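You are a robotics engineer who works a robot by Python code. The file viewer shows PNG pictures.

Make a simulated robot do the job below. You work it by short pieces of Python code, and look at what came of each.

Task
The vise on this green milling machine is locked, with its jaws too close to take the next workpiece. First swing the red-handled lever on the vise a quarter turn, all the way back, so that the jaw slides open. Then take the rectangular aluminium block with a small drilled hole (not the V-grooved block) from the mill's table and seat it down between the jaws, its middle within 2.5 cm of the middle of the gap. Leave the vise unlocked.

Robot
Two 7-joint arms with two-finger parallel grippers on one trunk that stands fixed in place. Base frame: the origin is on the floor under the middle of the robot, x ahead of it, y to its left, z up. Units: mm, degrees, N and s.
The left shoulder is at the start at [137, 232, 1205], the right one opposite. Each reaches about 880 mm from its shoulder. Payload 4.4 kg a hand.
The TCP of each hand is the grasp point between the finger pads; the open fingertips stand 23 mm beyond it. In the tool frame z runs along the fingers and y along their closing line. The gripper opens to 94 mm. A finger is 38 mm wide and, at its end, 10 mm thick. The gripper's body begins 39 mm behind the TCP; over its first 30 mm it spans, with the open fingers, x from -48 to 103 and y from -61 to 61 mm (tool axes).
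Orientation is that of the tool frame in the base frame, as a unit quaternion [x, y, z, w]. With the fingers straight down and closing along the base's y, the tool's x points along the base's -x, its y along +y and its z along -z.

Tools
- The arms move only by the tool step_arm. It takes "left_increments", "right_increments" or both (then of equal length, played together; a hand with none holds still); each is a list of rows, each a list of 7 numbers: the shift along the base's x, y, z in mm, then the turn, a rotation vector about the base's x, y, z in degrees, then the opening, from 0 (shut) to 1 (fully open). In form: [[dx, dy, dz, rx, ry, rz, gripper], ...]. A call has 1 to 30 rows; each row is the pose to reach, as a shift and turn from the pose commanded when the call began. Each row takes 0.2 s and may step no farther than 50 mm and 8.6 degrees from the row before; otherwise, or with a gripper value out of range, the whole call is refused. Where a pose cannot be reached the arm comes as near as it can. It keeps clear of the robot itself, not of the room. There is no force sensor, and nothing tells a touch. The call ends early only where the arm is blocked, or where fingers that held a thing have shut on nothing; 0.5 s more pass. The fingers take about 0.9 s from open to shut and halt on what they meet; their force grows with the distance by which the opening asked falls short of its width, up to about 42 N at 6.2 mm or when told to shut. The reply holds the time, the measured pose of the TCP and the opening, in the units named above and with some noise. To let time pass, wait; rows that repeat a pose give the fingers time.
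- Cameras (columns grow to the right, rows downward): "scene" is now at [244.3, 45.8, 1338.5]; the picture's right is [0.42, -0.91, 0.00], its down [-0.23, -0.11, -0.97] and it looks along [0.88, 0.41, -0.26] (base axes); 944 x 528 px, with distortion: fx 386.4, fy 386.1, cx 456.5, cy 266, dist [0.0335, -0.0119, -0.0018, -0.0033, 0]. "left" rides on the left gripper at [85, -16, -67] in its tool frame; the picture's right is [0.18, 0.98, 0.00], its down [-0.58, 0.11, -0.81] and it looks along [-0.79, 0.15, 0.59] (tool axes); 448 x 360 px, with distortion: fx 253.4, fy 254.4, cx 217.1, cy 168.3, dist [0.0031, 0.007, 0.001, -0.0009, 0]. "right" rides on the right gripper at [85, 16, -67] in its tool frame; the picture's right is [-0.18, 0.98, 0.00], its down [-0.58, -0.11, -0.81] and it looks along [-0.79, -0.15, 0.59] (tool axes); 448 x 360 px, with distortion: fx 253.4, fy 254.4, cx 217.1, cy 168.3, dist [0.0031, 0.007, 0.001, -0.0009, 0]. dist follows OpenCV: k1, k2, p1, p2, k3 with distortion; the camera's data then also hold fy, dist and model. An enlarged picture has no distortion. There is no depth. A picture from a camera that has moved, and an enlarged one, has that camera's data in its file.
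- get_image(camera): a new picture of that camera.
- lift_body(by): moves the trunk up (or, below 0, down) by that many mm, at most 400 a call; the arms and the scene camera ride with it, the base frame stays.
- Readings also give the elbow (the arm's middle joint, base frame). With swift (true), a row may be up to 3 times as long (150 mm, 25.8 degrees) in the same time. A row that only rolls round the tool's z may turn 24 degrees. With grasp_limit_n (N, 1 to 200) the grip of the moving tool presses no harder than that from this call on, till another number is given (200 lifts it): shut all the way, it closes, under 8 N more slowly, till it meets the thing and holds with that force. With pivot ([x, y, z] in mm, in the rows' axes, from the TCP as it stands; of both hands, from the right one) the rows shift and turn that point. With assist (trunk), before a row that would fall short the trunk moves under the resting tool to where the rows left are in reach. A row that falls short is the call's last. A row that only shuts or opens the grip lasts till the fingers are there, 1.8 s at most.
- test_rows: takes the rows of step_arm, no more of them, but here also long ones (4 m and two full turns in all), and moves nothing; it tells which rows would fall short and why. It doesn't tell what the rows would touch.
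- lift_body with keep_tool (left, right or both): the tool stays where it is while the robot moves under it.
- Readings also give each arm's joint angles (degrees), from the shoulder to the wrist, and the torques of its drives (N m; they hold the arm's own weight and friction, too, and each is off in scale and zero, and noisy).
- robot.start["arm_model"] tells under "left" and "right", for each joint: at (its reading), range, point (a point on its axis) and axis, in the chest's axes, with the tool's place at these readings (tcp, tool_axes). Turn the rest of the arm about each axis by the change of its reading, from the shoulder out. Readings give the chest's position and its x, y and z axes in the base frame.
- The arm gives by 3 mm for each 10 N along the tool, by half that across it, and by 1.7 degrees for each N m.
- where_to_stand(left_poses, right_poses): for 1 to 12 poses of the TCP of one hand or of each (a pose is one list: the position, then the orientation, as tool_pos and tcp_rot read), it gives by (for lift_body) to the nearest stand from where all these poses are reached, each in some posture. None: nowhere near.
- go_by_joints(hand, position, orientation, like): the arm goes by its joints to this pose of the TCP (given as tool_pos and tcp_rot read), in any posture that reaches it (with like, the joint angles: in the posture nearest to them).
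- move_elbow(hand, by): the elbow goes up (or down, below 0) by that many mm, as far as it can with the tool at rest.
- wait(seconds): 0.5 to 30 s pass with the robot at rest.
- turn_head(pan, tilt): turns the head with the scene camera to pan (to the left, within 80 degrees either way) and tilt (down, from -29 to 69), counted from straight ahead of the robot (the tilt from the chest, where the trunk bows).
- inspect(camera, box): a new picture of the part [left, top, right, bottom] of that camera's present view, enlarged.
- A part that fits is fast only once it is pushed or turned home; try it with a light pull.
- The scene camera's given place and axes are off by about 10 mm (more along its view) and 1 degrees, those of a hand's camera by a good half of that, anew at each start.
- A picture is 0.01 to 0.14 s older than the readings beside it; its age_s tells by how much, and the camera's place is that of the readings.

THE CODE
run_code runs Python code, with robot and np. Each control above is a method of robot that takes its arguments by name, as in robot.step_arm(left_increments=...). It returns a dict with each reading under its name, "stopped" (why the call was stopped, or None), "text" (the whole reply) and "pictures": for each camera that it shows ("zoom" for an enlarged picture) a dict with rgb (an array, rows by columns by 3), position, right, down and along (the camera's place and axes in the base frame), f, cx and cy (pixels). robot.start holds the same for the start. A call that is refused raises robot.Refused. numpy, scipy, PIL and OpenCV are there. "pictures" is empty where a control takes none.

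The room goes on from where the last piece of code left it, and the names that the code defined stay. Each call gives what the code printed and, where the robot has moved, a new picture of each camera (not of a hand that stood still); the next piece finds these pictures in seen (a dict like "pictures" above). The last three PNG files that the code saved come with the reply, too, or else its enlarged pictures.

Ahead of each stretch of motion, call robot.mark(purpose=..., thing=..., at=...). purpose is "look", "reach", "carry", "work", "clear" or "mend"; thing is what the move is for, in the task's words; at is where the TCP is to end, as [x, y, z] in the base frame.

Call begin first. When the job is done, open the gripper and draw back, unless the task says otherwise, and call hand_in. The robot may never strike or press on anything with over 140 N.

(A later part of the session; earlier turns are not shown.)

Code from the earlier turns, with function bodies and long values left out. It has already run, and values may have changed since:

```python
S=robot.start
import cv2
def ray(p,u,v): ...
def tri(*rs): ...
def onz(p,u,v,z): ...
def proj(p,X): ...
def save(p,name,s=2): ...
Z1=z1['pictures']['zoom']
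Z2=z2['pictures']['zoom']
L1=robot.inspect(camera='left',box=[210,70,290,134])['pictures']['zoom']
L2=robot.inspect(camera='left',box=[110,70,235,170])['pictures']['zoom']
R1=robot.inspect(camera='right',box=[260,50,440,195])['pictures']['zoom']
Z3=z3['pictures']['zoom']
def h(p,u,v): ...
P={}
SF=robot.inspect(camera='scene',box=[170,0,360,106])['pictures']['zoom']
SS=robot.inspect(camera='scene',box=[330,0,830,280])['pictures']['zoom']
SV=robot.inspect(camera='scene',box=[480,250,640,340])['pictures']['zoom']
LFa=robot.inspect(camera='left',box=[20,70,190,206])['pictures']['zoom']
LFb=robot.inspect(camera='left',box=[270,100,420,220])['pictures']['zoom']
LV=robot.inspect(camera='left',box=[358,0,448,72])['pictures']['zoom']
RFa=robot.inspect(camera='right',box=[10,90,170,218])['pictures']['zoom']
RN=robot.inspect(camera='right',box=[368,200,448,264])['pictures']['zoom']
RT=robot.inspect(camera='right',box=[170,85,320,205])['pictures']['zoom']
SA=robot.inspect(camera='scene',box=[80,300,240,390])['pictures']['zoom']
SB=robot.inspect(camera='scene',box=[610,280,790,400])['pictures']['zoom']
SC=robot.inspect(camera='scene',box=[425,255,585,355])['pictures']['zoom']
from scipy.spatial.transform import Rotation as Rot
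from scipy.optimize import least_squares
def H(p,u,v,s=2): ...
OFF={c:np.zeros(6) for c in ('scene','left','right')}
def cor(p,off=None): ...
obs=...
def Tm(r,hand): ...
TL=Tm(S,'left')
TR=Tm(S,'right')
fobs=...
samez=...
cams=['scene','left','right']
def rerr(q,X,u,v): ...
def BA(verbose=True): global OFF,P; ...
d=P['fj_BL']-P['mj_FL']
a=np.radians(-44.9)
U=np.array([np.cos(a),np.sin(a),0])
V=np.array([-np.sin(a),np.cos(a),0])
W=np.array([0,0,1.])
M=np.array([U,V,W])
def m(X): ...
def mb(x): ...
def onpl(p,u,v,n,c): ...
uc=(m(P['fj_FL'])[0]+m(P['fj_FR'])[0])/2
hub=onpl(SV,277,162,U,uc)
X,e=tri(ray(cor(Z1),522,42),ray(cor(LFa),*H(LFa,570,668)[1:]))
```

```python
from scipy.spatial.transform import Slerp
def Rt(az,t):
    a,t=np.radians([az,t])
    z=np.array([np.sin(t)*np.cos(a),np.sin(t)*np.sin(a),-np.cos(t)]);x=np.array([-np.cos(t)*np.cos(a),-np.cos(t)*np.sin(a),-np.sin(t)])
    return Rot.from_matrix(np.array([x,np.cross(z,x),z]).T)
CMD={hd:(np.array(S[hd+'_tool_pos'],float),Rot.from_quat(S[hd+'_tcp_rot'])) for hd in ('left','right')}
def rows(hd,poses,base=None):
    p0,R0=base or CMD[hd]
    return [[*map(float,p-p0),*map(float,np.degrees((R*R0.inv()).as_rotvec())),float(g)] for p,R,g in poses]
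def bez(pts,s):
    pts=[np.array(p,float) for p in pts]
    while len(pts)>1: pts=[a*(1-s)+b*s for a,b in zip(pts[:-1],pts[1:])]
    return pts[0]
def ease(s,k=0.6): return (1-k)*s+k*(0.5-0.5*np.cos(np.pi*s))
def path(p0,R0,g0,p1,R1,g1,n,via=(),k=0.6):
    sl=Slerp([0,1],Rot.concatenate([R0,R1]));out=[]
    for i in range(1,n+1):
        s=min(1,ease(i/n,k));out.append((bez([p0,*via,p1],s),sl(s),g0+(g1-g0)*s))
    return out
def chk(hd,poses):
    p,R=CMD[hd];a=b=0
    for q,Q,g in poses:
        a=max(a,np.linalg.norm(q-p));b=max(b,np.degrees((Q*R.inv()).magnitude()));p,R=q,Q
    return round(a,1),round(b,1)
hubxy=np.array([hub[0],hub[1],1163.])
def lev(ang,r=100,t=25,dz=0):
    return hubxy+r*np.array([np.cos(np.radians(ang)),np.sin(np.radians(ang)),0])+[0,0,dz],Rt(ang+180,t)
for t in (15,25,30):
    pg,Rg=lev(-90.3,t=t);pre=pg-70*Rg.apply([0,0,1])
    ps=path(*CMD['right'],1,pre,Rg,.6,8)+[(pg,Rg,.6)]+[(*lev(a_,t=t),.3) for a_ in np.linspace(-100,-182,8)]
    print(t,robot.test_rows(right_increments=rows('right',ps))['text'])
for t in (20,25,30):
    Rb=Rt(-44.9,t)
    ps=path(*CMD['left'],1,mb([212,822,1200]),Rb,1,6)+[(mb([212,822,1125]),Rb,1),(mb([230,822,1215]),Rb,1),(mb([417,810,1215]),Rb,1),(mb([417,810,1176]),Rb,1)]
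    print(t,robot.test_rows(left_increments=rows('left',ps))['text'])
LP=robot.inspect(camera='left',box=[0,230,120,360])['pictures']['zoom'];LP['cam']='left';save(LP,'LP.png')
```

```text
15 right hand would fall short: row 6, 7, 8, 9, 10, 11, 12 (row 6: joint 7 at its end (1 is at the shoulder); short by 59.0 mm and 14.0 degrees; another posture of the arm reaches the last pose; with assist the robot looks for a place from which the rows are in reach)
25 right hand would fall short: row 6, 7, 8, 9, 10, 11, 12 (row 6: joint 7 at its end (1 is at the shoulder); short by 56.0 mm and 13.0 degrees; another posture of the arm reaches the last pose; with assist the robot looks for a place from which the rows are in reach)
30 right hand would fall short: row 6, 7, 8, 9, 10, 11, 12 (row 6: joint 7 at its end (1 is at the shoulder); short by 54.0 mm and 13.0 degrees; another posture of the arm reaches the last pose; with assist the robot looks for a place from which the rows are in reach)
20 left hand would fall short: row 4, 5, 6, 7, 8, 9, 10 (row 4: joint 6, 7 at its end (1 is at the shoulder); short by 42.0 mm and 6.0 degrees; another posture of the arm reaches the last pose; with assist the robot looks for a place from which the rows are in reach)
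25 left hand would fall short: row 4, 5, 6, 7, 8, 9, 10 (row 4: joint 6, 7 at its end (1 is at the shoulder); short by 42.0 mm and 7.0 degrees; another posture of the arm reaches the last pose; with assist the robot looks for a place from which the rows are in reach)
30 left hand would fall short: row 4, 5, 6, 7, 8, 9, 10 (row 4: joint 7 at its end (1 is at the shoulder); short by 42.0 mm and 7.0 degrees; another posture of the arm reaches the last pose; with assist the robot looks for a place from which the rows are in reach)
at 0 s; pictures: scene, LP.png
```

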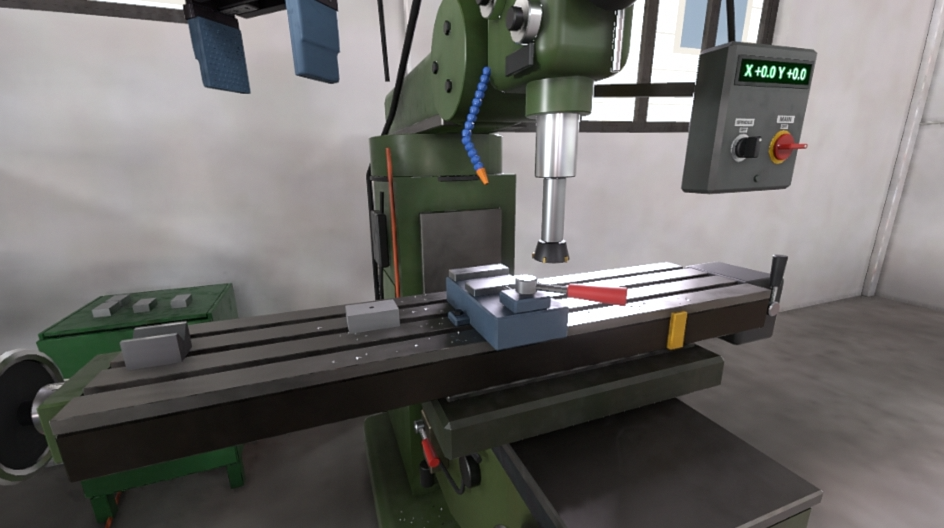

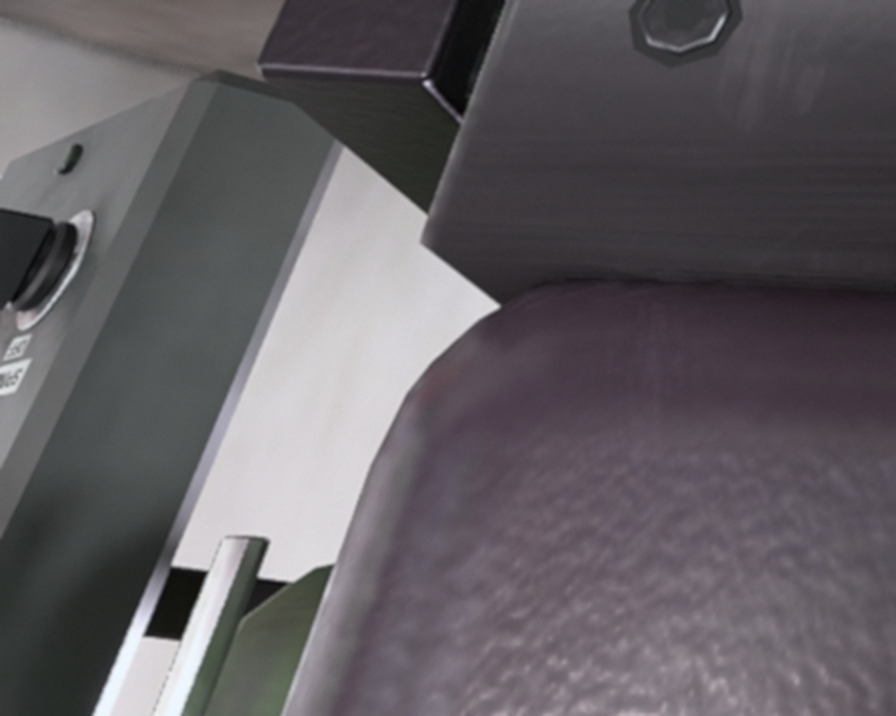

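```python
for nm,a_,b_ in [('button',(804,332),(70,159)),('corner',(712,352),(205,78)),('OFF',(779,241),(16,348))]:
    X,e=tri(ray(cor(SS),*a_),ray(cor(LP),*H(LP,*b_)[1:]));print(nm,X,m(X),e)
AM=S['arm_model']
CH=(np.array(S['chest position'],float),np.array(S['chest axes'],float).T)
def rod(ax,a):
    K=np.array([[0,-ax[2],ax[1]],[ax[2],0,-ax[0]],[-ax[1],ax[0],0]]);return np.eye(3)+np.sin(a)*K+(1-np.cos(a))*K@K
def fk(hd,q,ch=None):
    cp,cR=ch or CH;A=AM[hd];R=np.eye(3);t=np.zeros(3);pts=[];axs=[]
    for i in range(7):
        ax=np.array(A['axis'][i]);ax=ax/np.linalg.norm(ax);p=np.array(A['point'][i])
        pts.append(cp+cR@(R@p+t));axs.append(cR@R@ax)
        Ri=rod(ax,np.radians(q[i]-A['at'][i]));t=R@(p-Ri@p)+t;R=R@Ri
    return cp+cR@(R@np.array(A['tcp'])+t),cR@R@np.array(A['tool_axes']).T,np.array(pts),np.array(axs)
for hd in ('left','right'):
    p,R,pts_,_=fk(hd,S[hd+'_joint angles']);print(hd,p,np.round(R,2).tolist(),pts_)
def ik(hd,p,R,q0,ch=None,it=60):
    q=np.array(q0,float);rg=np.array(AM[hd]['range'])
    for _ in range(it):
        pp,RR,pts_,axs=fk(hd,q,ch)
        e=np.r_[(p-pp)/300,(R*Rot.from_matrix(RR).inv()).as_rotvec()]
        if np.linalg.norm(e)<1e-4:break
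        J=np.array([np.r_[np.cross(axs[i],pp-pts_[i])/300,axs[i]] for i in range(7)]).T
        fr=np.ones(7,bool)
        for _2 in range(3):
            Jf=J*fr;dq=Jf.T@np.linalg.solve(Jf@Jf.T+1e-4*np.eye(6),e)
            bad=((q<=rg[:,0])&(dq<0))|((q>=rg[:,1])&(dq>0))
            if not bad.any():break
            fr&=~bad
        dq=np.degrees(dq);dq*=min(1,8/max(1e-9,np.abs(dq).max()))
        q=np.clip(q+dq,rg[:,0],rg[:,1])
    return q,np.linalg.norm(e[:3])*300,np.degrees(np.linalg.norm(e[3:])),pts_
def sim(hd,ps,q0,ch=None,show=True):
    q=q0
    for p,R,g in ps:
        q,e1,e2,pts_=ik(hd,p,R,q,ch)
        if show: print(p.round(0),q.round(0),round(e1,1),round(e2,1),'elb',pts_[3].round(0),'wr',pts_[5].round(0))
    return q
pg,Rg=lev(-90.3,t=25);pre=pg-70*Rg.apply([0,0,1])
ps=path(*CMD['right'],1,pre,Rg,.6,8)+[(pg,Rg,.6)]+[(*lev(a_,t=25),.3) for a_ in np.linspace(-100,-182,5)]
sim('right',ps,S['right_joint angles'])
Rb=Rt(-44.9,25)
ps=path(*CMD['left'],1,mb([212,822,1200]),Rb,1,6)+[(mb([212,822,1125]),Rb,1),(mb([230,822,1215]),Rb,1),(mb([417,810,1215]),Rb,1),(mb([417,810,1176]),Rb,1)]
sim('left',ps,S['left_joint angles'])
```

```text
button [1162.8 -136.7 1294.6] [ 920.2  723.9 1294.6] [0.5, 0.5]
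corner [1079.9  -51.7 1280.3] [ 801.4  725.6 1280.3] [0.8, 0.8]
OFF [1124.7  -97.9 1379.6] [ 865.8  724.6 1379.6] [0.3, 0.3]
left [ 506.6  335.6 1421.9] [[-1.0, -0.0, -0.0], [-0.0, 1.0, -0.0], [0.0, -0.0, -1.0]] [[ 118.7  169.7 1167.7]
 [ 136.7  231.1 1204.8]
 [ 166.7  321.3 1264.7]
 [ 259.1  514.6 1419. ]
 [ 345.   473.8 1483.8]
 [ 506.6  335.6 1583.9]
 [ 506.6  335.6 1528.9]]
right [ 458.   -28.2 1443.1] [[-1.0, 0.0, -0.0], [0.0, 1.0, -0.0], [0.0, -0.0, -1.0]] [[ 118.8 -171.9 1167.7]
 [ 142.2 -234.5 1199.5]
 [ 223.7 -271.7 1267.2]
 [ 415.6 -330.  1438.9]
 [ 444.9 -240.5 1505.1]
 [ 458.1  -28.3 1605.1]
 [ 458.1  -28.2 1550.2]]
[ 481.  -21. 1427.] [ 137.   49.  -61.   90.  -53.  113. -101.] 0.0 0.0 elb [ 428. -328. 1425.] wr [ 477.  -26. 1589.]
[ 517.  -11. 1402.] [ 133.   48.  -59.   89.  -59.  110. -114.] 0.0 0.0 elb [ 446. -324. 1402.] wr [ 509.  -23. 1564.]
[ 565.    2. 1370.] [ 127.   46.  -58.   86.  -66.  106. -132.] 0.0 0.0 elb [ 466. -318. 1372.] wr [ 552.  -21. 1530.]
[ 617.   16. 1335.] [ 122.   43.  -58.   81.  -72.  101. -152.] 0.0 0.0 elb [ 484. -307. 1339.] wr [ 603.  -19. 1492.]
[ 670.   30. 1299.] [ 115.   37.  -52.   74.  -81.  100. -172.] 0.0 0.0 elb [ 505. -283. 1290.] wr [ 657.  -17. 1453.]
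[ 717.   43. 1267.] [ 100.   35.  -36.   73.  -90.  103. -172.] 68.6 21.3 elb [ 512. -319. 1220.] wr [ 708.  -85. 1386.]
[ 754.   53. 1242.] [  94.   37.  -36.   75.  -90.   98. -172.] 103.6 34.7 elb [ 508. -340. 1192.] wr [ 722. -112. 1341.]
[ 777.   60. 1226.] [  91.   39.  -36.   75.  -90.   94. -172.] 134.8 44.5 elb [ 502. -358. 1174.] wr [ 732. -137. 1310.]
[ 777.   89. 1163.] [  84.   41.  -36.   74.  -91.   90. -172.] 197.1 52.3 elb [ 490. -383. 1139.] wr [ 753. -183. 1245.]
[ 760.   91. 1163.] [  82.   41.  -36.   74.  -94.   89. -172.] 217.3 45.1 elb [ 486. -388. 1128.] wr [ 756. -192. 1225.]
[ 727.  103. 1163.] [ 107.   31.  -62.   71.  -92.   78. -172.] 22.5 4.4 elb [ 515. -266. 1255.] wr [ 699.   24. 1309.]
[ 700.  126. 1163.] [ 111.   28.  -66.   76.  -98.   80. -146.] 0.0 0.0 elb [ 518. -232. 1245.] wr [ 647.   83. 1310.]
[ 683.  158. 1163.] [ 115.   22.  -69.   74. -103.   85. -122.] 0.0 0.0 elb [ 513. -191. 1259.] wr [ 618.  136. 1310.]
[ 678.  193. 1163.] [ 119.   14.  -71.   64. -105.   91. -103.] 0.0 0.0 elb [ 498. -131. 1267.] wr [ 609.  195. 1310.]
[ 530.  346. 1398.] [ 157.   88. -106.   94.  -55.  110. -147.] 0.0 0.0 elb [ 263.  521. 1408.] wr [ 523.  349. 1560.]
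[ 570.  363. 1359.] [ 152.   90. -106.   94.  -59.  102. -159.] 0.0 0.0 elb [ 270.  529. 1392.] wr [ 552.  373. 1520.]
[ 618.  384. 1311.] [ 131.   91.  -90.   91.  -65.   95. -172.] 0.0 0.0 elb [ 292.  541. 1352.] wr [ 589.  404. 1469.]
[ 667.  405. 1263.] [  78.   78.  -22.   90.  -85.  108. -172.] 21.7 6.8 elb [ 373.  536. 1183.] wr [ 610.  428. 1413.]
[ 706.  422. 1224.] [  55.   78.   -6.   85.  -83.  100. -172.] 102.4 30.8 elb [ 325.  562. 1113.] wr [ 609.  541. 1312.]
[ 730.  433. 1200.] [  49.   80.   -6.   85.  -83.   94. -172.] 123.9 38.2 elb [ 303.  572. 1106.] wr [ 604.  556. 1279.]
[ 730.  433. 1125.] [  37.   85.   -6.   88.  -83.   81. -172.] 148.0 42.2 elb [ 255.  592. 1105.] wr [ 581.  577. 1221.]
[ 743.  420. 1215.] [  45.   84.   -6.   85.  -83.   88. -172.] 171.0 41.4 elb [ 279.  586. 1123.] wr [ 589.  578. 1279.]
[ 867.  279. 1215.] [  69.   74.  -26.   73.  -88.   88. -172.] 243.0 39.7 elb [ 365.  539. 1134.] wr [ 682.  517. 1274.]
[ 867.  279. 1176.] [  69.   70.  -26.   71.  -92.   86. -172.] 220.6 40.5 elb [ 367.  540. 1159.] wr [ 701.  506. 1248.]
at 0 s; pictures: none, as the robot has not moved
```

```python
pg,Rg=lev(-90.3,t=0);pre=pg+[0,0,75]
ps=path(*CMD['left'],1,pre,Rg,.6,8,via=[(620,230,1270)])+[(pg,Rg,.6)]+[(*lev(a_,t=0),.3) for a_ in np.linspace(-100,-182,5)]
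q=sim('left',ps,S['left_joint angles'])
print(robot.test_rows(left_increments=rows('left',ps))['text'])
pe,Re=lev(-182,t=0,dz=70)
for nm,Rb in (('A',Rt(45.1,18)),('Bflip',Rt(135.1,-25))):
    p2=[(pe,Re,.6)]+path(pe,Re,1,mb([212,822,1200]),Rb,1,6)+[(mb([212,822,1120]),Rb,1),(mb([230,822,1200]),Rb,1),(mb([417,810,1200]),Rb,1),(mb([417,810,1172]),Rb,1)]
    print(nm);sim('left',p2,q)
    print(robot.test_rows(left_increments=rows('left',ps+p2))['text'])
```

```text
[ 523.  320. 1401.] [ 159.   86. -107.   95.  -52.  111. -132.] 0.0 0.0 elb [ 269.  509. 1421.] wr [ 523.  320. 1563.]
[ 551.  295. 1369.] [ 156.   82. -110.   96.  -52.  104. -121.] 0.0 0.0 elb [ 287.  495. 1426.] wr [ 551.  295. 1531.]
[ 588.  261. 1334.] [ 153.   76. -112.   94.  -52.   97. -108.] 0.0 0.0 elb [ 317.  469. 1433.] wr [ 587.  261. 1496.]
[ 631.  221. 1300.] [ 149.   68. -115.   90.  -51.   91.  -94.] 0.0 0.0 elb [ 355.  430. 1438.] wr [ 631.  221. 1462.]
[ 677.  180. 1273.] [ 145.   59. -116.   82.  -49.   86.  -81.] 0.0 0.0 elb [ 394.  381. 1436.] wr [ 677.  180. 1435.]
[ 720.  141. 1254.] [ 142.   50. -118.   71.  -46.   85.  -71.] 0.0 0.0 elb [ 428.  329. 1424.] wr [ 720.  141. 1416.]
[ 755.  110. 1243.] [ 139.   42. -118.   59.  -44.   86.  -64.] 0.0 0.0 elb [ 453.  281. 1405.] wr [ 755.  110. 1405.]
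[ 777.   89. 1238.] [ 136.   36. -119.   49.  -42.   88.  -60.] 0.0 0.0 elb [ 468.  247. 1386.] wr [ 777.   89. 1400.]
[ 777.   89. 1163.] [ 133.   37. -120.   57.  -44.   79.  -57.] 0.0 0.0 elb [ 478.  260. 1366.] wr [ 777.   89. 1325.]
[ 760.   91. 1163.] [ 134.   40. -119.   63.  -46.   78.  -64.] 0.0 0.0 elb [ 471.  276. 1376.] wr [ 760.   91. 1325.]
[ 727.  103. 1163.] [ 135.   46. -117.   75.  -49.   76.  -79.] 0.0 0.0 elb [ 457.  312. 1389.] wr [ 727.  103. 1325.]
[ 700.  126. 1163.] [ 135.   52. -114.   83.  -53.   76.  -96.] 0.0 0.0 elb [ 443.  349. 1392.] wr [ 700.  126. 1325.]
[ 683.  158. 1163.] [ 135.   58. -112.   89.  -57.   77. -115.] 0.0 0.0 elb [ 429.  386. 1388.] wr [ 683.  158. 1325.]
[ 678.  193. 1163.] [ 133.   63. -110.   91.  -59.   78. -137.] 0.0 0.0 elb [ 417.  416. 1378.] wr [ 678.  193. 1325.]
every row is in reach
A
[ 678.  193. 1233.] [ 137.   63. -108.   86.  -56.   86. -139.] 0.0 0.0 elb [ 406.  409. 1401.] wr [ 678.  193. 1395.]
[ 683.  218. 1229.] [ 138.   65. -110.   86.  -58.   85. -136.] 0.0 0.0 elb [ 398.  421. 1399.] wr [ 678.  216. 1391.]
[ 693.  261. 1224.] [ 138.   68. -112.   86.  -62.   83. -132.] 0.0 0.0 elb [ 387.  439. 1396.] wr [ 680.  254. 1385.]
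[ 704.  313. 1216.] [ 138.   72. -115.   85.  -66.   81. -126.] 0.0 0.0 elb [ 374.  458. 1391.] wr [ 682.  298. 1376.]
[ 716.  365. 1209.] [ 138.   74. -118.   83.  -70.   79. -120.] 0.0 0.0 elb [ 365.  472. 1384.] wr [ 687.  342. 1367.]
[ 725.  407. 1204.] [ 137.   76. -120.   81.  -73.   77. -116.] 0.0 0.0 elb [ 361.  480. 1379.] wr [ 692.  376. 1359.]
[ 730.  433. 1200.] [ 136.   76. -121.   79.  -75.   76. -113.] 0.0 0.0 elb [ 360.  484. 1375.] wr [ 695.  397. 1354.]
[ 730.  433. 1120.] [ 130.   76. -123.   83.  -78.   68. -109.] 0.0 0.0 elb [ 370.  490. 1353.] wr [ 695.  397. 1274.]
[ 743.  420. 1200.] [ 135.   74. -121.   76.  -74.   76. -113.] 0.0 0.0 elb [ 373.  471. 1376.] wr [ 708.  384. 1354.]
[ 867.  279. 1200.] [ 125.   42. -115.   35.  -66.   82. -120.] 0.0 0.0 elb [ 491.  301. 1325.] wr [ 832.  244. 1354.]
[ 867.  279. 1172.] [ 123.   43. -115.   39.  -66.   79. -118.] 0.0 0.0 elb [ 491.  310. 1318.] wr [ 832.  244. 1326.]
every row is in reach
Bflip
[ 678.  193. 1233.] [ 137.   63. -108.   86.  -56.   86. -139.] 0.0 0.0 elb [ 406.  409. 1401.] wr [ 678.  193. 1395.]
[ 683.  218. 1229.] [ 137.   65. -110.   84.  -54.   85. -129.] 0.0 0.0 elb [ 399.  423. 1396.] wr [ 686.  228. 1391.]
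[ 693.  261. 1224.] [ 136.   69. -113.   82.  -50.   82. -113.] 0.0 0.0 elb [ 387.  446. 1389.] wr [ 695.  286. 1384.]
[ 704.  313. 1216.] [ 136.   74. -117.   80.  -46.   78.  -92.] 0.0 0.0 elb [ 370.  471. 1380.] wr [ 697.  354. 1373.]
[ 716.  365. 1209.] [ 136.   78. -121.   78.  -43.   72.  -71.] 0.0 0.0 elb [ 353.  491. 1373.] wr [ 692.  415. 1361.]
[ 725.  407. 1204.] [ 137.   80. -125.   76.  -42.   67.  -52.] 0.0 0.0 elb [ 341.  502. 1369.] wr [ 685.  458. 1352.]
[ 730.  433. 1200.] [ 137.   81. -127.   74.  -42.   64.  -41.] 0.0 0.0 elb [ 336.  506. 1368.] wr [ 682.  481. 1347.]
[ 730.  433. 1120.] [ 131.   81. -128.   79.  -42.   55.  -42.] 0.0 0.0 elb [ 345.  513. 1345.] wr [ 682.  481. 1267.]
[ 743.  420. 1200.] [ 136.   79. -127.   73.  -41.   64.  -41.] 0.0 0.0 elb [ 349.  496. 1369.] wr [ 695.  468. 1347.]
[ 867.  279. 1200.] [ 125.   50. -120.   41.  -33.   69.  -40.] 0.0 0.0 elb [ 473.  353. 1334.] wr [ 819.  328. 1347.]
[ 867.  279. 1172.] [ 124.   51. -120.   44.  -33.   65.  -40.] 0.0 0.0 elb [ 473.  360. 1326.] wr [ 819.  328. 1319.]
every row is in reach
at 0 s; pictures: scene
```

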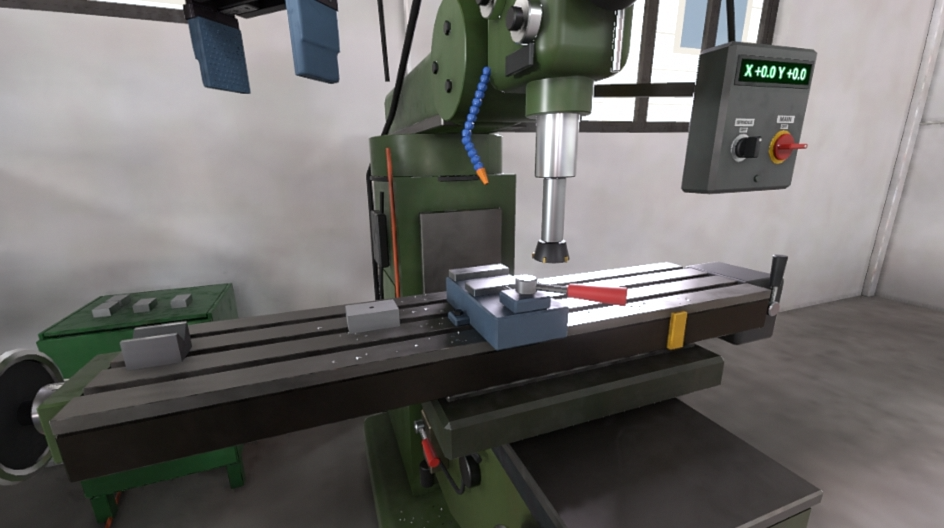

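```python
GR={'left':1.0,'right':1.0}
LOG=[]
def go(hd,poses,**kw):
    r=robot.step_arm(**{hd+'_increments':rows(hd,poses)},**kw)
    LOG.append(r)
    p=np.array(r[hd+'_tool_pos']);R=Rot.from_quat(r[hd+'_tcp_rot'])
    print(r['text'])
    print('stopped',r['stopped'],'dev',p-poses[-1][0],np.degrees((R*poses[-1][1].inv()).as_rotvec()))
    CMD[hd]=(poses[-1][0],poses[-1][1]) if not r['stopped'] else (p,R)
    GR[hd]=poses[-1][2]
    return r
pg,Rg=lev(-90.3,t=0);pre=pg+[0,0,70]
ps=path(*CMD['left'],1,pre,Rg,.7,16,via=[(600,250,1290),(760,105,1275)])
print(chk('left',ps))
t_=robot.test_rows(left_increments=rows('left',ps))['text'];print(t_)
if 'every row' in t_:
    robot.mark(purpose='reach',thing='red-handled lever',at=pg.tolist())
    r1=go('left',ps)
```

```text
(np.float64(40.7), np.float64(7.5))
every row is in reach
t: 4.0
left_tool_pos: [778.6, 89.3, 1232.7]
left_tcp_rot: [-0.703, 0.711, 0.001, 0.0]
left_finger_gap: 65.0
left_joint angles: [136.3, 35.7, -119.1, 49.9, -42.1, 87.9, -60.0]
left_joint torques: [39.05, 5.04, 8.61, -10.86, -0.25, -0.26, -0.33]
left_elbow: [471.7, 246.0, 1385.6]
right_tool_pos: [457.0, -27.5, 1443.3]
right_tcp_rot: [0.0, 1.0, 0.001, 0.001]
right_finger_gap: 94.0
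right_joint angles: [140.4, 50.3, -61.4, 90.0, -48.1, 115.3, -93.5]
right_joint torques: [16.07, 3.97, 6.79, -6.11, 0.07, -0.23, 0.27]
right_elbow: [416.6, -330.6, 1438.2]
left joints allow a turn about the tool's z of: [120.0, -240.0]
trunk travel left (down, up): [-181.0, 207.0]
chest position: [100.4, -1.0, 1173.8]
chest axes: [[0.9625, 0.0, -0.2712], [0.0, 1.0, -0.0001], [0.2712, 0.0001, 0.9625]]
head pan, tilt: [25.1, 14.8]
stopped None dev [ 1.3 -0.1 -0.3] [ 0.1  0.1 -0.3]
at 4 s; pictures: scene, left
```

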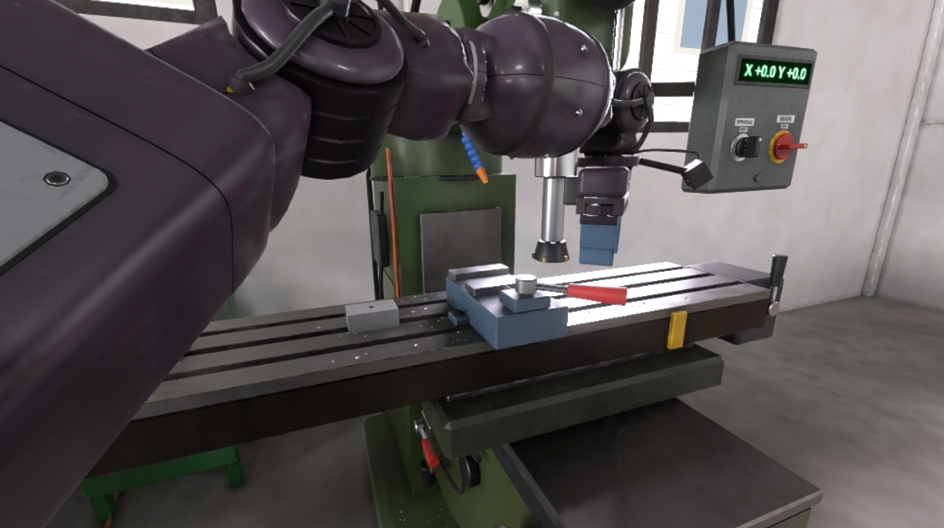

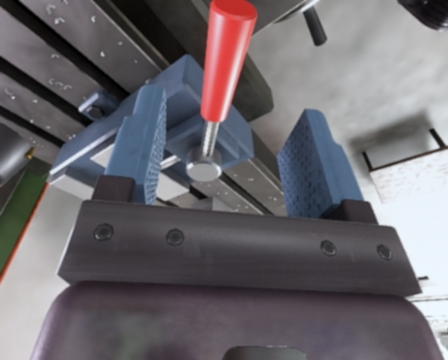

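```python
def Z(cam,box,name=None):
    p=robot.inspect(camera=cam,box=box)['pictures']['zoom'];p['cam']=cam
    if name: save(p,name+'.png',1 if cam=='scene' else 2)
    return p
A1=Z('left',[150,95,270,191],'A1')
A2=Z('left',[0,80,150,200],'A2')
A3=Z('scene',[440,60,820,272],'A3')
print(proj(cor(A1),hub)*2, seen['scene']['position'],seen['scene']['along']*100)
```

```text
[421.7 614.7] [ 244.8   45.8 1337.7] [ 87.6  40.9 -25.5]
at 4 s; pictures: A1.png, A2.png, A3.png
```

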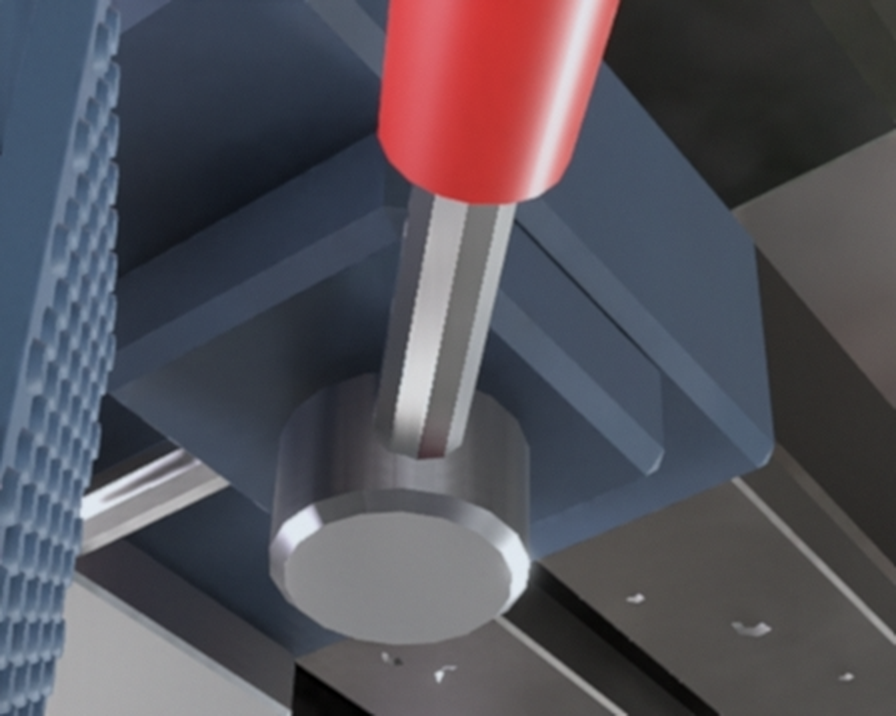

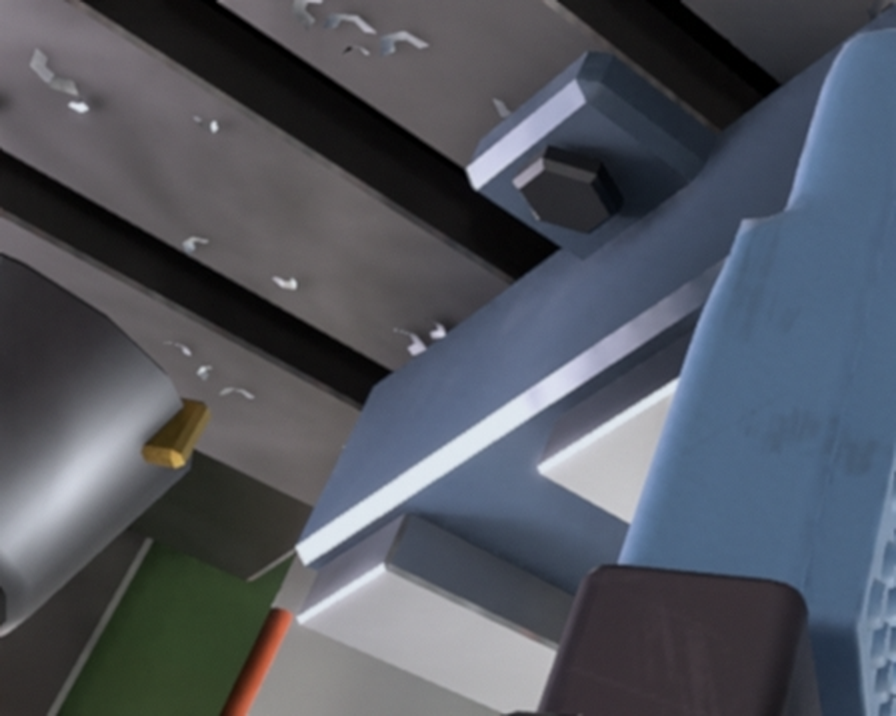

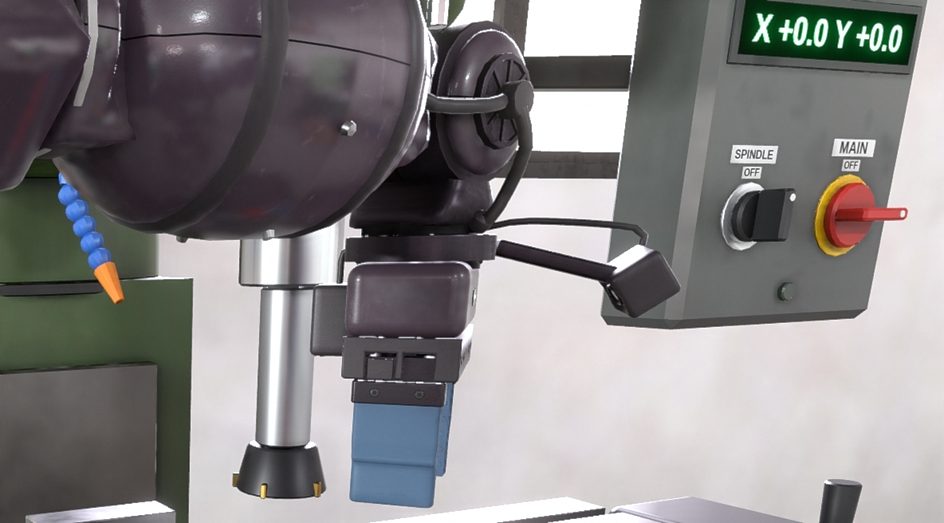

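```python
obs['hub']=[(SV,277,162),H(A1,400,578)]
obs['fj_FR'].append(H(A2,386,566));obs['fj_BR'].append(H(A2,300,622))
obs['mj_BR']=[H(L2,247,662),H(A2,540,469)]
obs['vise_FR']=[(SC,797,269),H(A1,762,467)]
obs['ped_FR']=[(SC,704,214),H(A1,648,474)]
obs['ins']=[(SV,382,57),H(LFa,576,571),H(A2,180,435)]
s=BA()
hub=P['hub'];print(m(hub))
A0=dict(seen['left']);A0['cam']='left'
for z_ in (1160,1163,1166):
    print([onpl(A0,u,v,W,z_) for u,v in [(233.5,10),(213.5,113)]],[onpl(SV,u,v,W,z_) for u,v in [(855,272),(522,236)]])
```

```text
cost 157.32949476964995 {'scene': [2.99, -2.48, 7.62, -0.55, -0.6, 0.96], 'left': [-5.95, -0.02, -9.54, 0.41, -0.62, 0.1], 'right': [6.18, 2.86, -2.33, -0.55, -0.09, -0.18]} [ 18.4  47.6  22.6 -28.3]
hole [ 732.2  433.9 1106.3] [0.2, 0.2]
b_top_FL [ 686.8  444.6 1106.4] [0.4, 0.2]
b_top_FR [ 743.2  388.3 1106.3] [0.2, 0.2]
b_top_BL [ 721.4  479.7 1106.3] [0.2, 0.1]
b_top_BR [ 778.1  423.5 1106.2] [0.4, 0.2]
b_bot_FL [ 686.4  444.4 1077.5] [0.4, 0.2]
b_bot_FR [ 741.4  387.9 1077.5] [0.3, 0.2]
mj_FL [ 790.8  274.3 1138.9] [1.1, 0.2, 0.2]
mj_BL [ 819.6  303.5 1138.8] [0.7, 0.1, 0.3]
fj_FL [ 856.1  339.5 1138.6] [0.5, 0.8, 1.0]
fj_BL [ 878.9  363.5 1138.7] [0.4, 0.6, 0.7]
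fj_FR [ 932.8  263.5 1138.5] [0.3, 0.4, 0.6]
fj_BR [ 956.1  287.  1138.6] [0.6, 0.4, 0.5]
mj_FL_bot [ 789.2  274.1 1129. ] [0.4, 0.2, 0.5]
vise_bot_FL [ 723.8  212.4 1077.8] [0.1, 1.2, 1.0]
bolt [ 795.3  305.8 1096.7] [0.4, 0.3, 0.6]
tip [ 779.5   53.7 1161.2] [0.3, 0.4, 0.6]
v1 [ 525.9  594.1 1117.5] [0.1, 0.1]
v2 [ 530.9  599.3 1117.5] [0.1, 0.0]
v3 [ 561.   629.4 1117.5] [0.1, 0.1]
v4 [ 526.2  595.1 1077.6] [0.1, 0.1]
v5 [ 560.9  629.6 1077.6] [0.1, 0.0]
v6 [ 543.2  612.2 1098. ] [0.1, 0.1]
sad [1040.8 -107.7  981.2] [1.1, 0.4, 0.2]
knob [1239.5 -226.5 1018.2] [0.1, 0.1]
noz [ 905.6  310.8 1322.1] [1.1, 1.1]
hub [ 780.8  187.9 1170.7] [0.9, 0.9]
mj_BR [ 897.4  227.8 1137.6] [0.4, 0.4]
vise_FR [ 745.2  127.7 1152.6] [5.8, 33.5]
ped_FR [ 755.4  151.7 1160.2] [4.1, 14.3]
ins [ 934.5  196.6 1160.9] [0.5, 0.4, 0.3]
[ 420.4  684.2 1170.7]
[array([ 781.6,   53.9, 1160. ]), array([ 781.3,  124.6, 1160. ])] [array([ 783.3,   54. , 1160. ]), array([ 780.3,  127.6, 1160. ])]
[array([ 782. ,   52.7, 1163. ]), array([ 781.7,  122. , 1163. ])] [array([ 774.4,   53.9, 1163. ]), array([ 771.4,  126.3, 1163. ])]
[array([ 782.3,   51.6, 1166. ]), array([ 782. ,  119.4, 1166. ])] [array([ 765.5,   53.8, 1166. ]), array([ 762.6,  124.9, 1166. ])]
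at 4 s; pictures: none, as the robot has not moved
```

```python
del obs['vise_FR'],obs['ped_FR']
obs['vise_FL']=[(SC,434,326),H(A1,762,467)]
obs['ped_FL']=[(SC,532,238),H(A1,648,474)]
obs['tip'].append((A0,233.5,9))
s=BA()
hub=P['hub'];print(m(hub))
for z_ in (1158,1161,1164):
    print([onpl(A0,u,v,W,z_) for u,v in [(233.5,10),(213.5,113)]],[onpl(SV,u,v,W,z_) for u,v in [(855,272),(522,236)]])
```

```text
cost 25.528317934595158 {'scene': [3.51, 0.17, 6.0, -0.38, -0.61, 1.13], 'left': [-6.11, 0.06, -10.25, 0.38, -0.59, 0.32], 'right': [6.31, 3.21, -2.72, -0.44, -0.17, -0.11]} [ 18.5  47.8  22.6 -28.6]
hole [ 733.4  435.1 1105.3] [0.2, 0.2]
b_top_FL [ 687.9  445.9 1105.4] [0.3, 0.1]
b_top_FR [ 744.3  389.1 1105.3] [0.2, 0.1]
b_top_BL [ 722.8  481.2 1105.3] [0.1, 0.1]
b_top_BR [ 779.4  424.5 1105.2] [0.4, 0.2]
b_bot_FL [ 687.5  445.8 1076.2] [0.4, 0.2]
b_bot_FR [ 742.6  388.8 1076.2] [0.3, 0.2]
mj_FL [ 791.5  274.3 1138. ] [0.8, 0.1, 0.2]
mj_BL [ 820.4  303.6 1138. ] [0.5, 0.1, 0.3]
fj_FL [ 857.1  339.6 1137.8] [0.5, 0.8, 1.1]
fj_BL [ 880.1  363.7 1137.9] [0.4, 0.5, 0.7]
fj_FR [ 933.4  263.3 1137.8] [0.3, 0.5, 0.3]
fj_BR [ 956.8  286.9 1137.9] [0.3, 0.5, 0.3]
mj_FL_bot [ 790.3  274.3 1127.7] [0.5, 0.2, 0.6]
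vise_bot_FL [ 724.2  212.4 1076.4] [0.2, 0.9, 1.4]
bolt [ 796.4  306.2 1095.3] [0.3, 0.3, 0.6]
tip [ 780.9   53.1 1159. ] [0.1, 0.6, 0.4, 0.6]
v1 [ 526.5  596.7 1116.6] [0.1, 0.1]
v2 [ 531.5  601.9 1116.7] [0.1, 0.1]
v3 [ 561.9  632.2 1116.7] [0.0, 0.0]
v4 [ 526.9  598.  1076.3] [0.1, 0.1]
v5 [ 561.9  632.8 1076.4] [0.2, 0.1]
v6 [ 544.   614.9 1097.1] [0.0, 0.0]
sad [1041.9 -108.9  978.4] [1.0, 0.3, 0.4]
knob [1241.  -228.3 1015.5] [0.1, 0.1]
noz [ 905.5  309.7 1321.9] [1.2, 1.1]
hub [ 780.8  187.6 1170.2] [0.1, 0.1]
mj_BR [ 897.7  227.8 1137.2] [0.3, 0.3]
ins [ 935.   196.2 1160.1] [0.3, 0.3, 0.1]
vise_FL [ 724.3  211.2 1126.3] [0.1, 0.1]
ped_FL [ 747.3  191.7 1146. ] [0.0, 0.0]
[ 420.7  684.  1170.2]
[array([ 781.1,   54.4, 1158. ]), array([ 781. ,  126.4, 1158. ])] [array([ 783.8,   53. , 1158. ]), array([ 781.7,  127. , 1158. ])]
[array([ 781.5,   53.2, 1161. ]), array([ 781.3,  123.7, 1161. ])] [array([ 774.8,   52.9, 1161. ]), array([ 772.8,  125.6, 1161. ])]
[array([ 781.9,   52.1, 1164. ]), array([ 781.7,  121.1, 1164. ])] [array([ 765.9,   52.7, 1164. ]), array([ 763.9,  124.3, 1164. ])]
at 4 s; pictures: none, as the robot has not moved
```

```python
hubxy=np.array([780.8,187.6,1160.])
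pg,Rg=lev(-90,r=98,t=0)
ps=path(*CMD['left'],.7,pg,Rg,.7,5)+[(pg,Rg,0.0)]
print(chk('left',ps))
robot.mark(purpose='reach',thing='red-handled lever',at=pg.tolist())
r2=go('left',ps)
```

```text
(np.float64(19.4), np.float64(0.1))
t: 6.4
left_tool_pos: [782.3, 89.9, 1160.2]
left_tcp_rot: [-0.706, 0.708, 0.001, 0.002]
left_finger_gap: 22.7
left_joint angles: [132.0, 36.7, -119.2, 56.4, -44.8, 79.9, -56.8]
left_joint torques: [41.51, 5.19, 9.51, -10.44, -0.22, -0.23, -0.27]
left_elbow: [484.5, 258.7, 1361.3]
right_tool_pos: [457.5, -27.6, 1443.0]
right_tcp_rot: [0.0, 1.0, 0.001, 0.0]
right_finger_gap: 94.0
right_joint angles: [140.4, 50.3, -61.4, 90.0, -48.1, 115.3, -93.5]
right_joint torques: [17.34, 4.27, 6.79, -6.33, 0.16, -0.12, 0.3]
right_elbow: [416.7, -329.6, 1438.5]
left joints allow a turn about the tool's z of: [120.0, -240.0]
trunk travel left (down, up): [-181.0, 207.0]
chest position: [100.7, -1.1, 1173.7]
chest axes: [[0.9624, 0.0, -0.2718], [0.0, 1.0, 0.0], [0.2718, 0.0, 0.9624]]
head pan, tilt: [25.1, 14.8]
stopped None dev [1.5 0.3 0.2] [ 0.2 -0.1 -0.2]
at 6 s; pictures: scene, left
```

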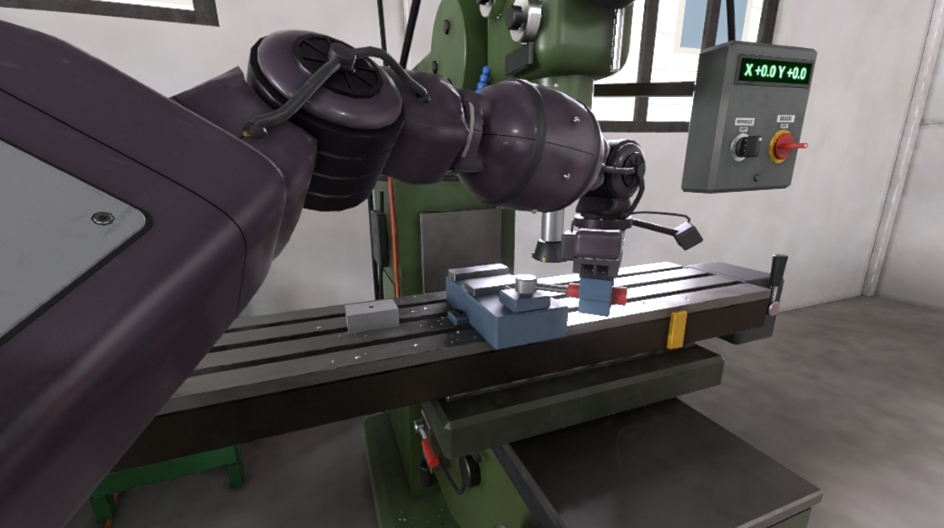

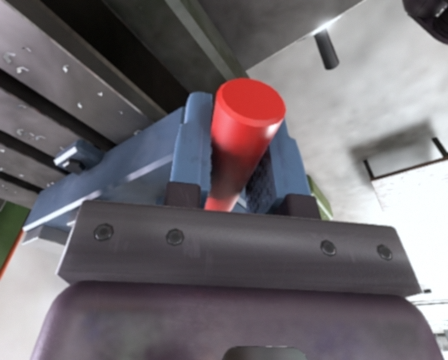

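```python
def ang(r):
    d=np.array(r['left_tool_pos'])-hubxy;a=np.degrees(np.arctan2(d[1],d[0]))
    x=Rot.from_quat(r['left_tcp_rot']).apply([1,0,0]);b=np.degrees(np.arctan2(x[1],x[0]))
    return (a-360 if a>0 else a),(b-360 if b>0 else b),np.hypot(*d[:2])
robot.mark(purpose='work',thing='red-handled lever',at=lev(-180,r=98,t=0)[0].tolist())
r3=go('left',[(*lev(a_,r=98,t=0),0) for a_ in (-92,-95)])
print(ang(r2),ang(r3))
if ang(r3)[0]<ang(r2)[0]-3 and not r3['stopped']:
    n=16
    r4=go('left',[(*lev(-95-85*ease(i/n),r=98,t=0),0) for i in range(1,n+1)])
    print(ang(r4))
```

```text
t: 7.2
left_tool_pos: [777.6, 90.7, 1158.7]
left_tcp_rot: [-0.681, 0.732, 0.0, 0.001]
left_finger_gap: 22.7
left_joint angles: [132.9, 37.4, -120.2, 58.6, -44.2, 78.7, -60.4]
left_joint torques: [39.41, 4.17, 9.34, -4.86, 0.78, 1.27, -0.69]
left_elbow: [479.9, 260.9, 1368.2]
right_tool_pos: [459.7, -27.7, 1444.2]
right_tcp_rot: [0.0, 1.0, 0.001, 0.0]
right_finger_gap: 94.0
right_joint angles: [140.3, 50.3, -61.4, 90.1, -48.1, 115.2, -93.5]
right_joint torques: [16.57, 4.53, 6.58, -6.21, 0.12, -0.21, 0.26]
right_elbow: [417.3, -330.3, 1439.9]
left joints allow a turn about the tool's z of: [120.0, -240.0]
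trunk travel left (down, up): [-181.0, 207.0]
chest position: [102.3, -0.6, 1173.4]
chest axes: [[0.9624, 0.0001, -0.2718], [0.0, 1.0, 0.0004], [0.2718, -0.0004, 0.9624]]
head pan, tilt: [25.1, 14.8]
stopped None dev [ 5.3  0.7 -1.3] [ 0.1 -0.1  0.9]
(np.float64(-89.12040002670167), np.float64(-90.16191001456279), np.float64(97.71151416286618)) (np.float64(-91.89143330719129), np.float64(-94.13414926344939), np.float64(96.95282357930581))
at 7 s; pictures: scene, left
```

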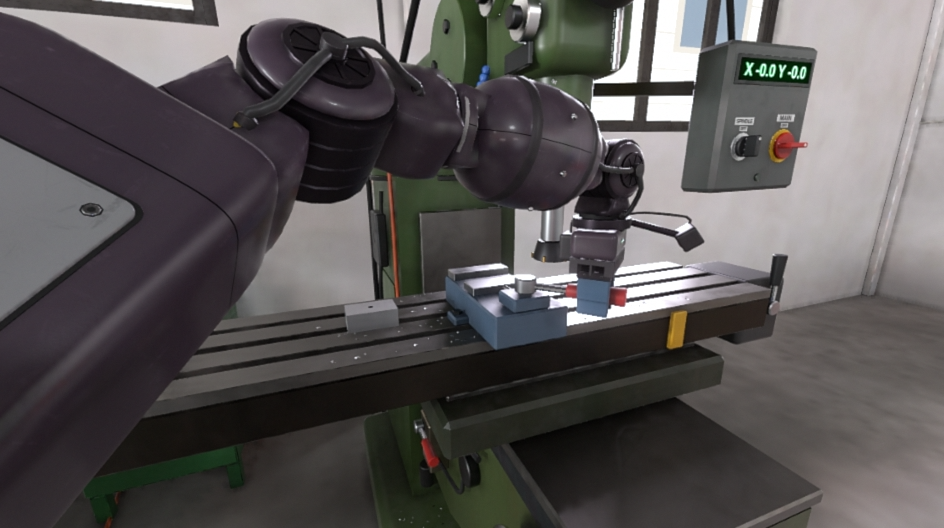

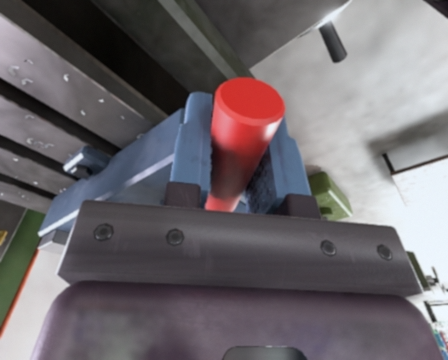

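```python
def chest(r): return (np.array(r['chest position'],float),np.array(r['chest axes'],float).T)
def wrench(ra,rb,hd='left'):
    pp,RR,pts_,axs=fk(hd,rb[hd+'_joint angles'],chest(rb))
    J=np.array([np.r_[np.cross(axs[i],pp-pts_[i])/1000,axs[i]] for i in range(7)])
    dt=np.array(rb[hd+'_joint torques'])-ra[hd+'_joint torques']
    w=np.array([.5,.5,1,1,5,5,5])
    return np.linalg.lstsq(J*w[:,None],dt*w,rcond=None)[0]
print(np.round(wrench(r2,r3),2).tolist())
B1=Z('scene',[480,250,640,340],'B1');B2=Z('scene',[425,255,585,355],'B2')
print(proj(cor(B1),hub),proj(cor(B1),P['tip']),[proj(cor(B1),lev(a_,r=134.5,dz=-1)[0]) for a_ in (-91,-92,-93,-94)])
print([(k,proj(cor(B2),P[k])) for k in ('mj_FL','fj_FL')])
```

```text
[-24.5, 5.4, -5.79, -0.95, -2.11, -0.43]
[273.1 158.9] [851.9 267.9] [array([851.2, 271.4]), array([850.4, 274.7]), array([849.4, 277.9]), array([848.2, 281.2])]
[('mj_FL', array([308.3, 177.9])), ('fj_FL', array([208.4,  99.8]))]
at 7 s; pictures: B1.png, B2.png
```

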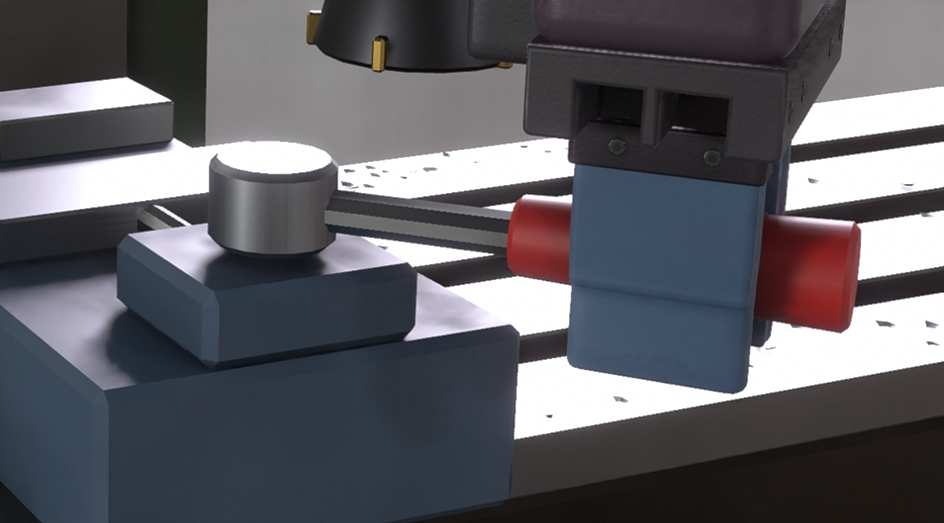

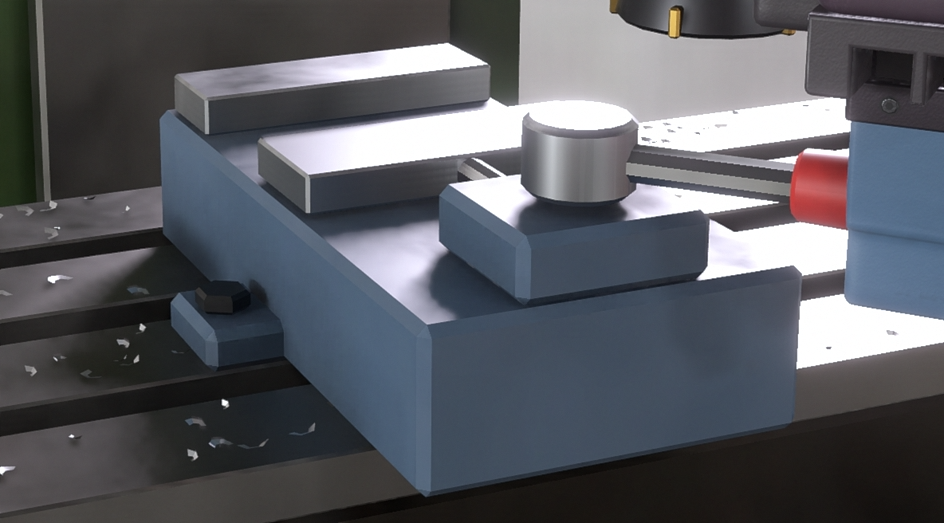

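```python
r4=go('left',[(*lev(a_,r=98,t=0),0) for a_ in (-97.5,-100)])
print(ang(r4),np.round(wrench(r2,r4),1).tolist())
if ang(r4)[0]<ang(r3)[0]-4 and not r4['stopped']:
    n=16
    r5=go('left',[(*lev(-100-80*ease(i/n),r=98,t=0),0) for i in range(1,n+1)])
    print(ang(r5),np.round(wrench(r2,r5),1).tolist())
```

```text
t: 7.9
left_tool_pos: [771.6, 92.0, 1159.2]
left_tcp_rot: [-0.654, 0.756, -0.001, 0.002]
left_finger_gap: 22.7
left_joint angles: [133.4, 38.7, -119.5, 61.3, -45.2, 78.0, -63.0]
left_joint torques: [41.49, 3.91, 11.18, -3.43, 1.29, 1.57, -1.28]
left_elbow: [474.1, 269.7, 1370.3]
right_tool_pos: [461.2, -27.8, 1442.5]
right_tcp_rot: [0.0, 1.0, 0.001, 0.0]
right_finger_gap: 94.0
right_joint angles: [140.4, 50.3, -61.4, 90.0, -48.1, 115.3, -93.5]
right_joint torques: [16.4, 4.16, 6.97, -6.16, 0.17, -0.14, 0.29]
right_elbow: [417.3, -330.3, 1439.9]
left joints allow a turn about the tool's z of: [110.0, -250.0]
trunk travel left (down, up): [-181.0, 207.0]
chest position: [101.9, -0.6, 1172.9]
chest axes: [[0.9621, 0.0001, -0.2727], [0.0, 1.0, 0.0004], [0.2727, -0.0004, 0.9621]]
head pan, tilt: [25.1, 14.8]
stopped None dev [ 7.8  0.9 -0.8] [ 0.1 -0.2  1.7]
(np.float64(-95.49689250573552), np.float64(-98.2749839335119), np.float64(96.04165762834374)) [-32.3, 5.9, -3.3, -1.3, -2.7, -1.0]
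at 8 s; pictures: scene, left
```

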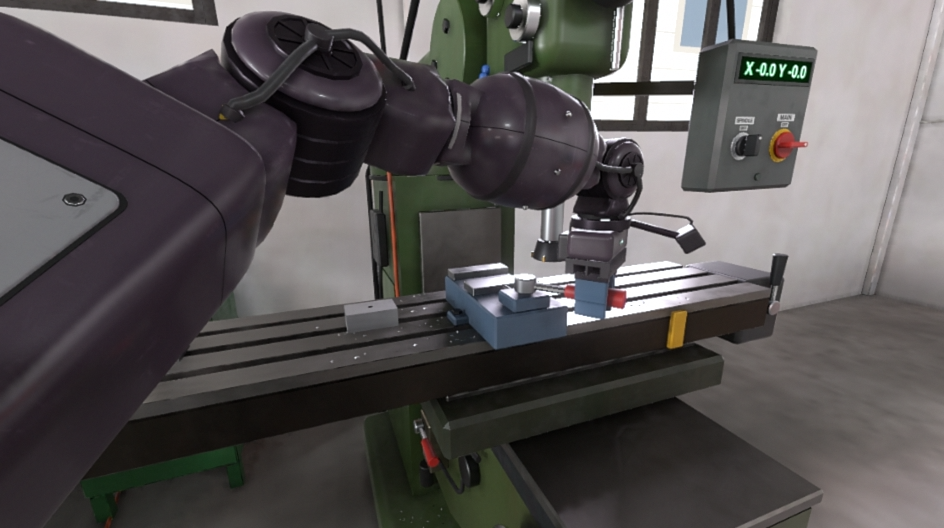

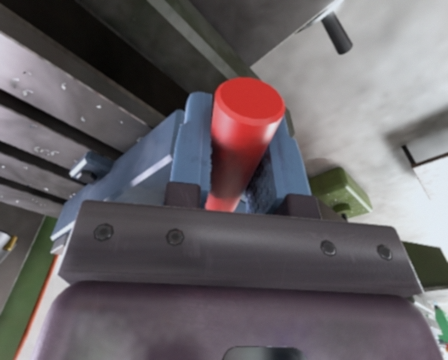

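```python
B3=Z('scene',[480,250,640,340],'B3');B4=Z('scene',[425,255,585,355],'B4')
print(proj(cor(B3),hub),proj(cor(B3),P['tip']),[proj(cor(B3),lev(a_,r=134.5,dz=-1)[0]) for a_ in (-93,-95,-97,-99)])
print([(k,proj(cor(B4),P[k])) for k in ('mj_FL','fj_FL')])
def match(a,b,u,v,w=22,sr=60):
    A=cv2.cvtColor(a['rgb'],cv2.COLOR_RGB2GRAY).astype('f');B=cv2.cvtColor(b['rgb'],cv2.COLOR_RGB2GRAY).astype('f')
    t=A[v-w:v+w,u-w:u+w];x0=max(0,u-w-sr);y0=max(0,v-w-sr)
    c=cv2.matchTemplate(B[y0:v+w+sr,x0:u+w+sr],t,cv2.TM_CCOEFF_NORMED);_,mx,_,(i,j)=cv2.minMaxLoc(c)
    sp=lambda a,b,c_:0.5*(a-c_)/(a-2*b+c_)
    return np.array([x0+i+w+sp(c[j,i-1],c[j,i],c[j,i+1]),y0+j+w+sp(c[j-1,i],c[j,i],c[j+1,i])]),mx
for b in (B2,B4):
    print([(nm,(match(SC,b,u,v)[0]-[u,v]).round(2).tolist()) for nm,u,v in (('fj',212,101),('mj',312,178),('mjB',263,150),('vise',434,326))])
```

```text
[271.9 157.4] [851.5 266.5] [array([849. , 276.5]), array([846.4, 283. ]), array([842.9, 289.5]), array([838.6, 296. ])]
[('mj_FL', array([307. , 176.7])), ('fj_FL', array([207.1,  98.6]))]
[('fj', [-3.92, -2.76]), ('mj', [-3.88, -2.7]), ('mjB', [-3.78, -2.72]), ('vise', [-4.56, -2.8])]
[('fj', [-5.03, -4.16]), ('mj', [-4.66, -3.8]), ('mjB', [-4.59, -3.93]), ('vise', [-5.5, -3.94])]
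at 8 s; pictures: B3.png, B4.png
```

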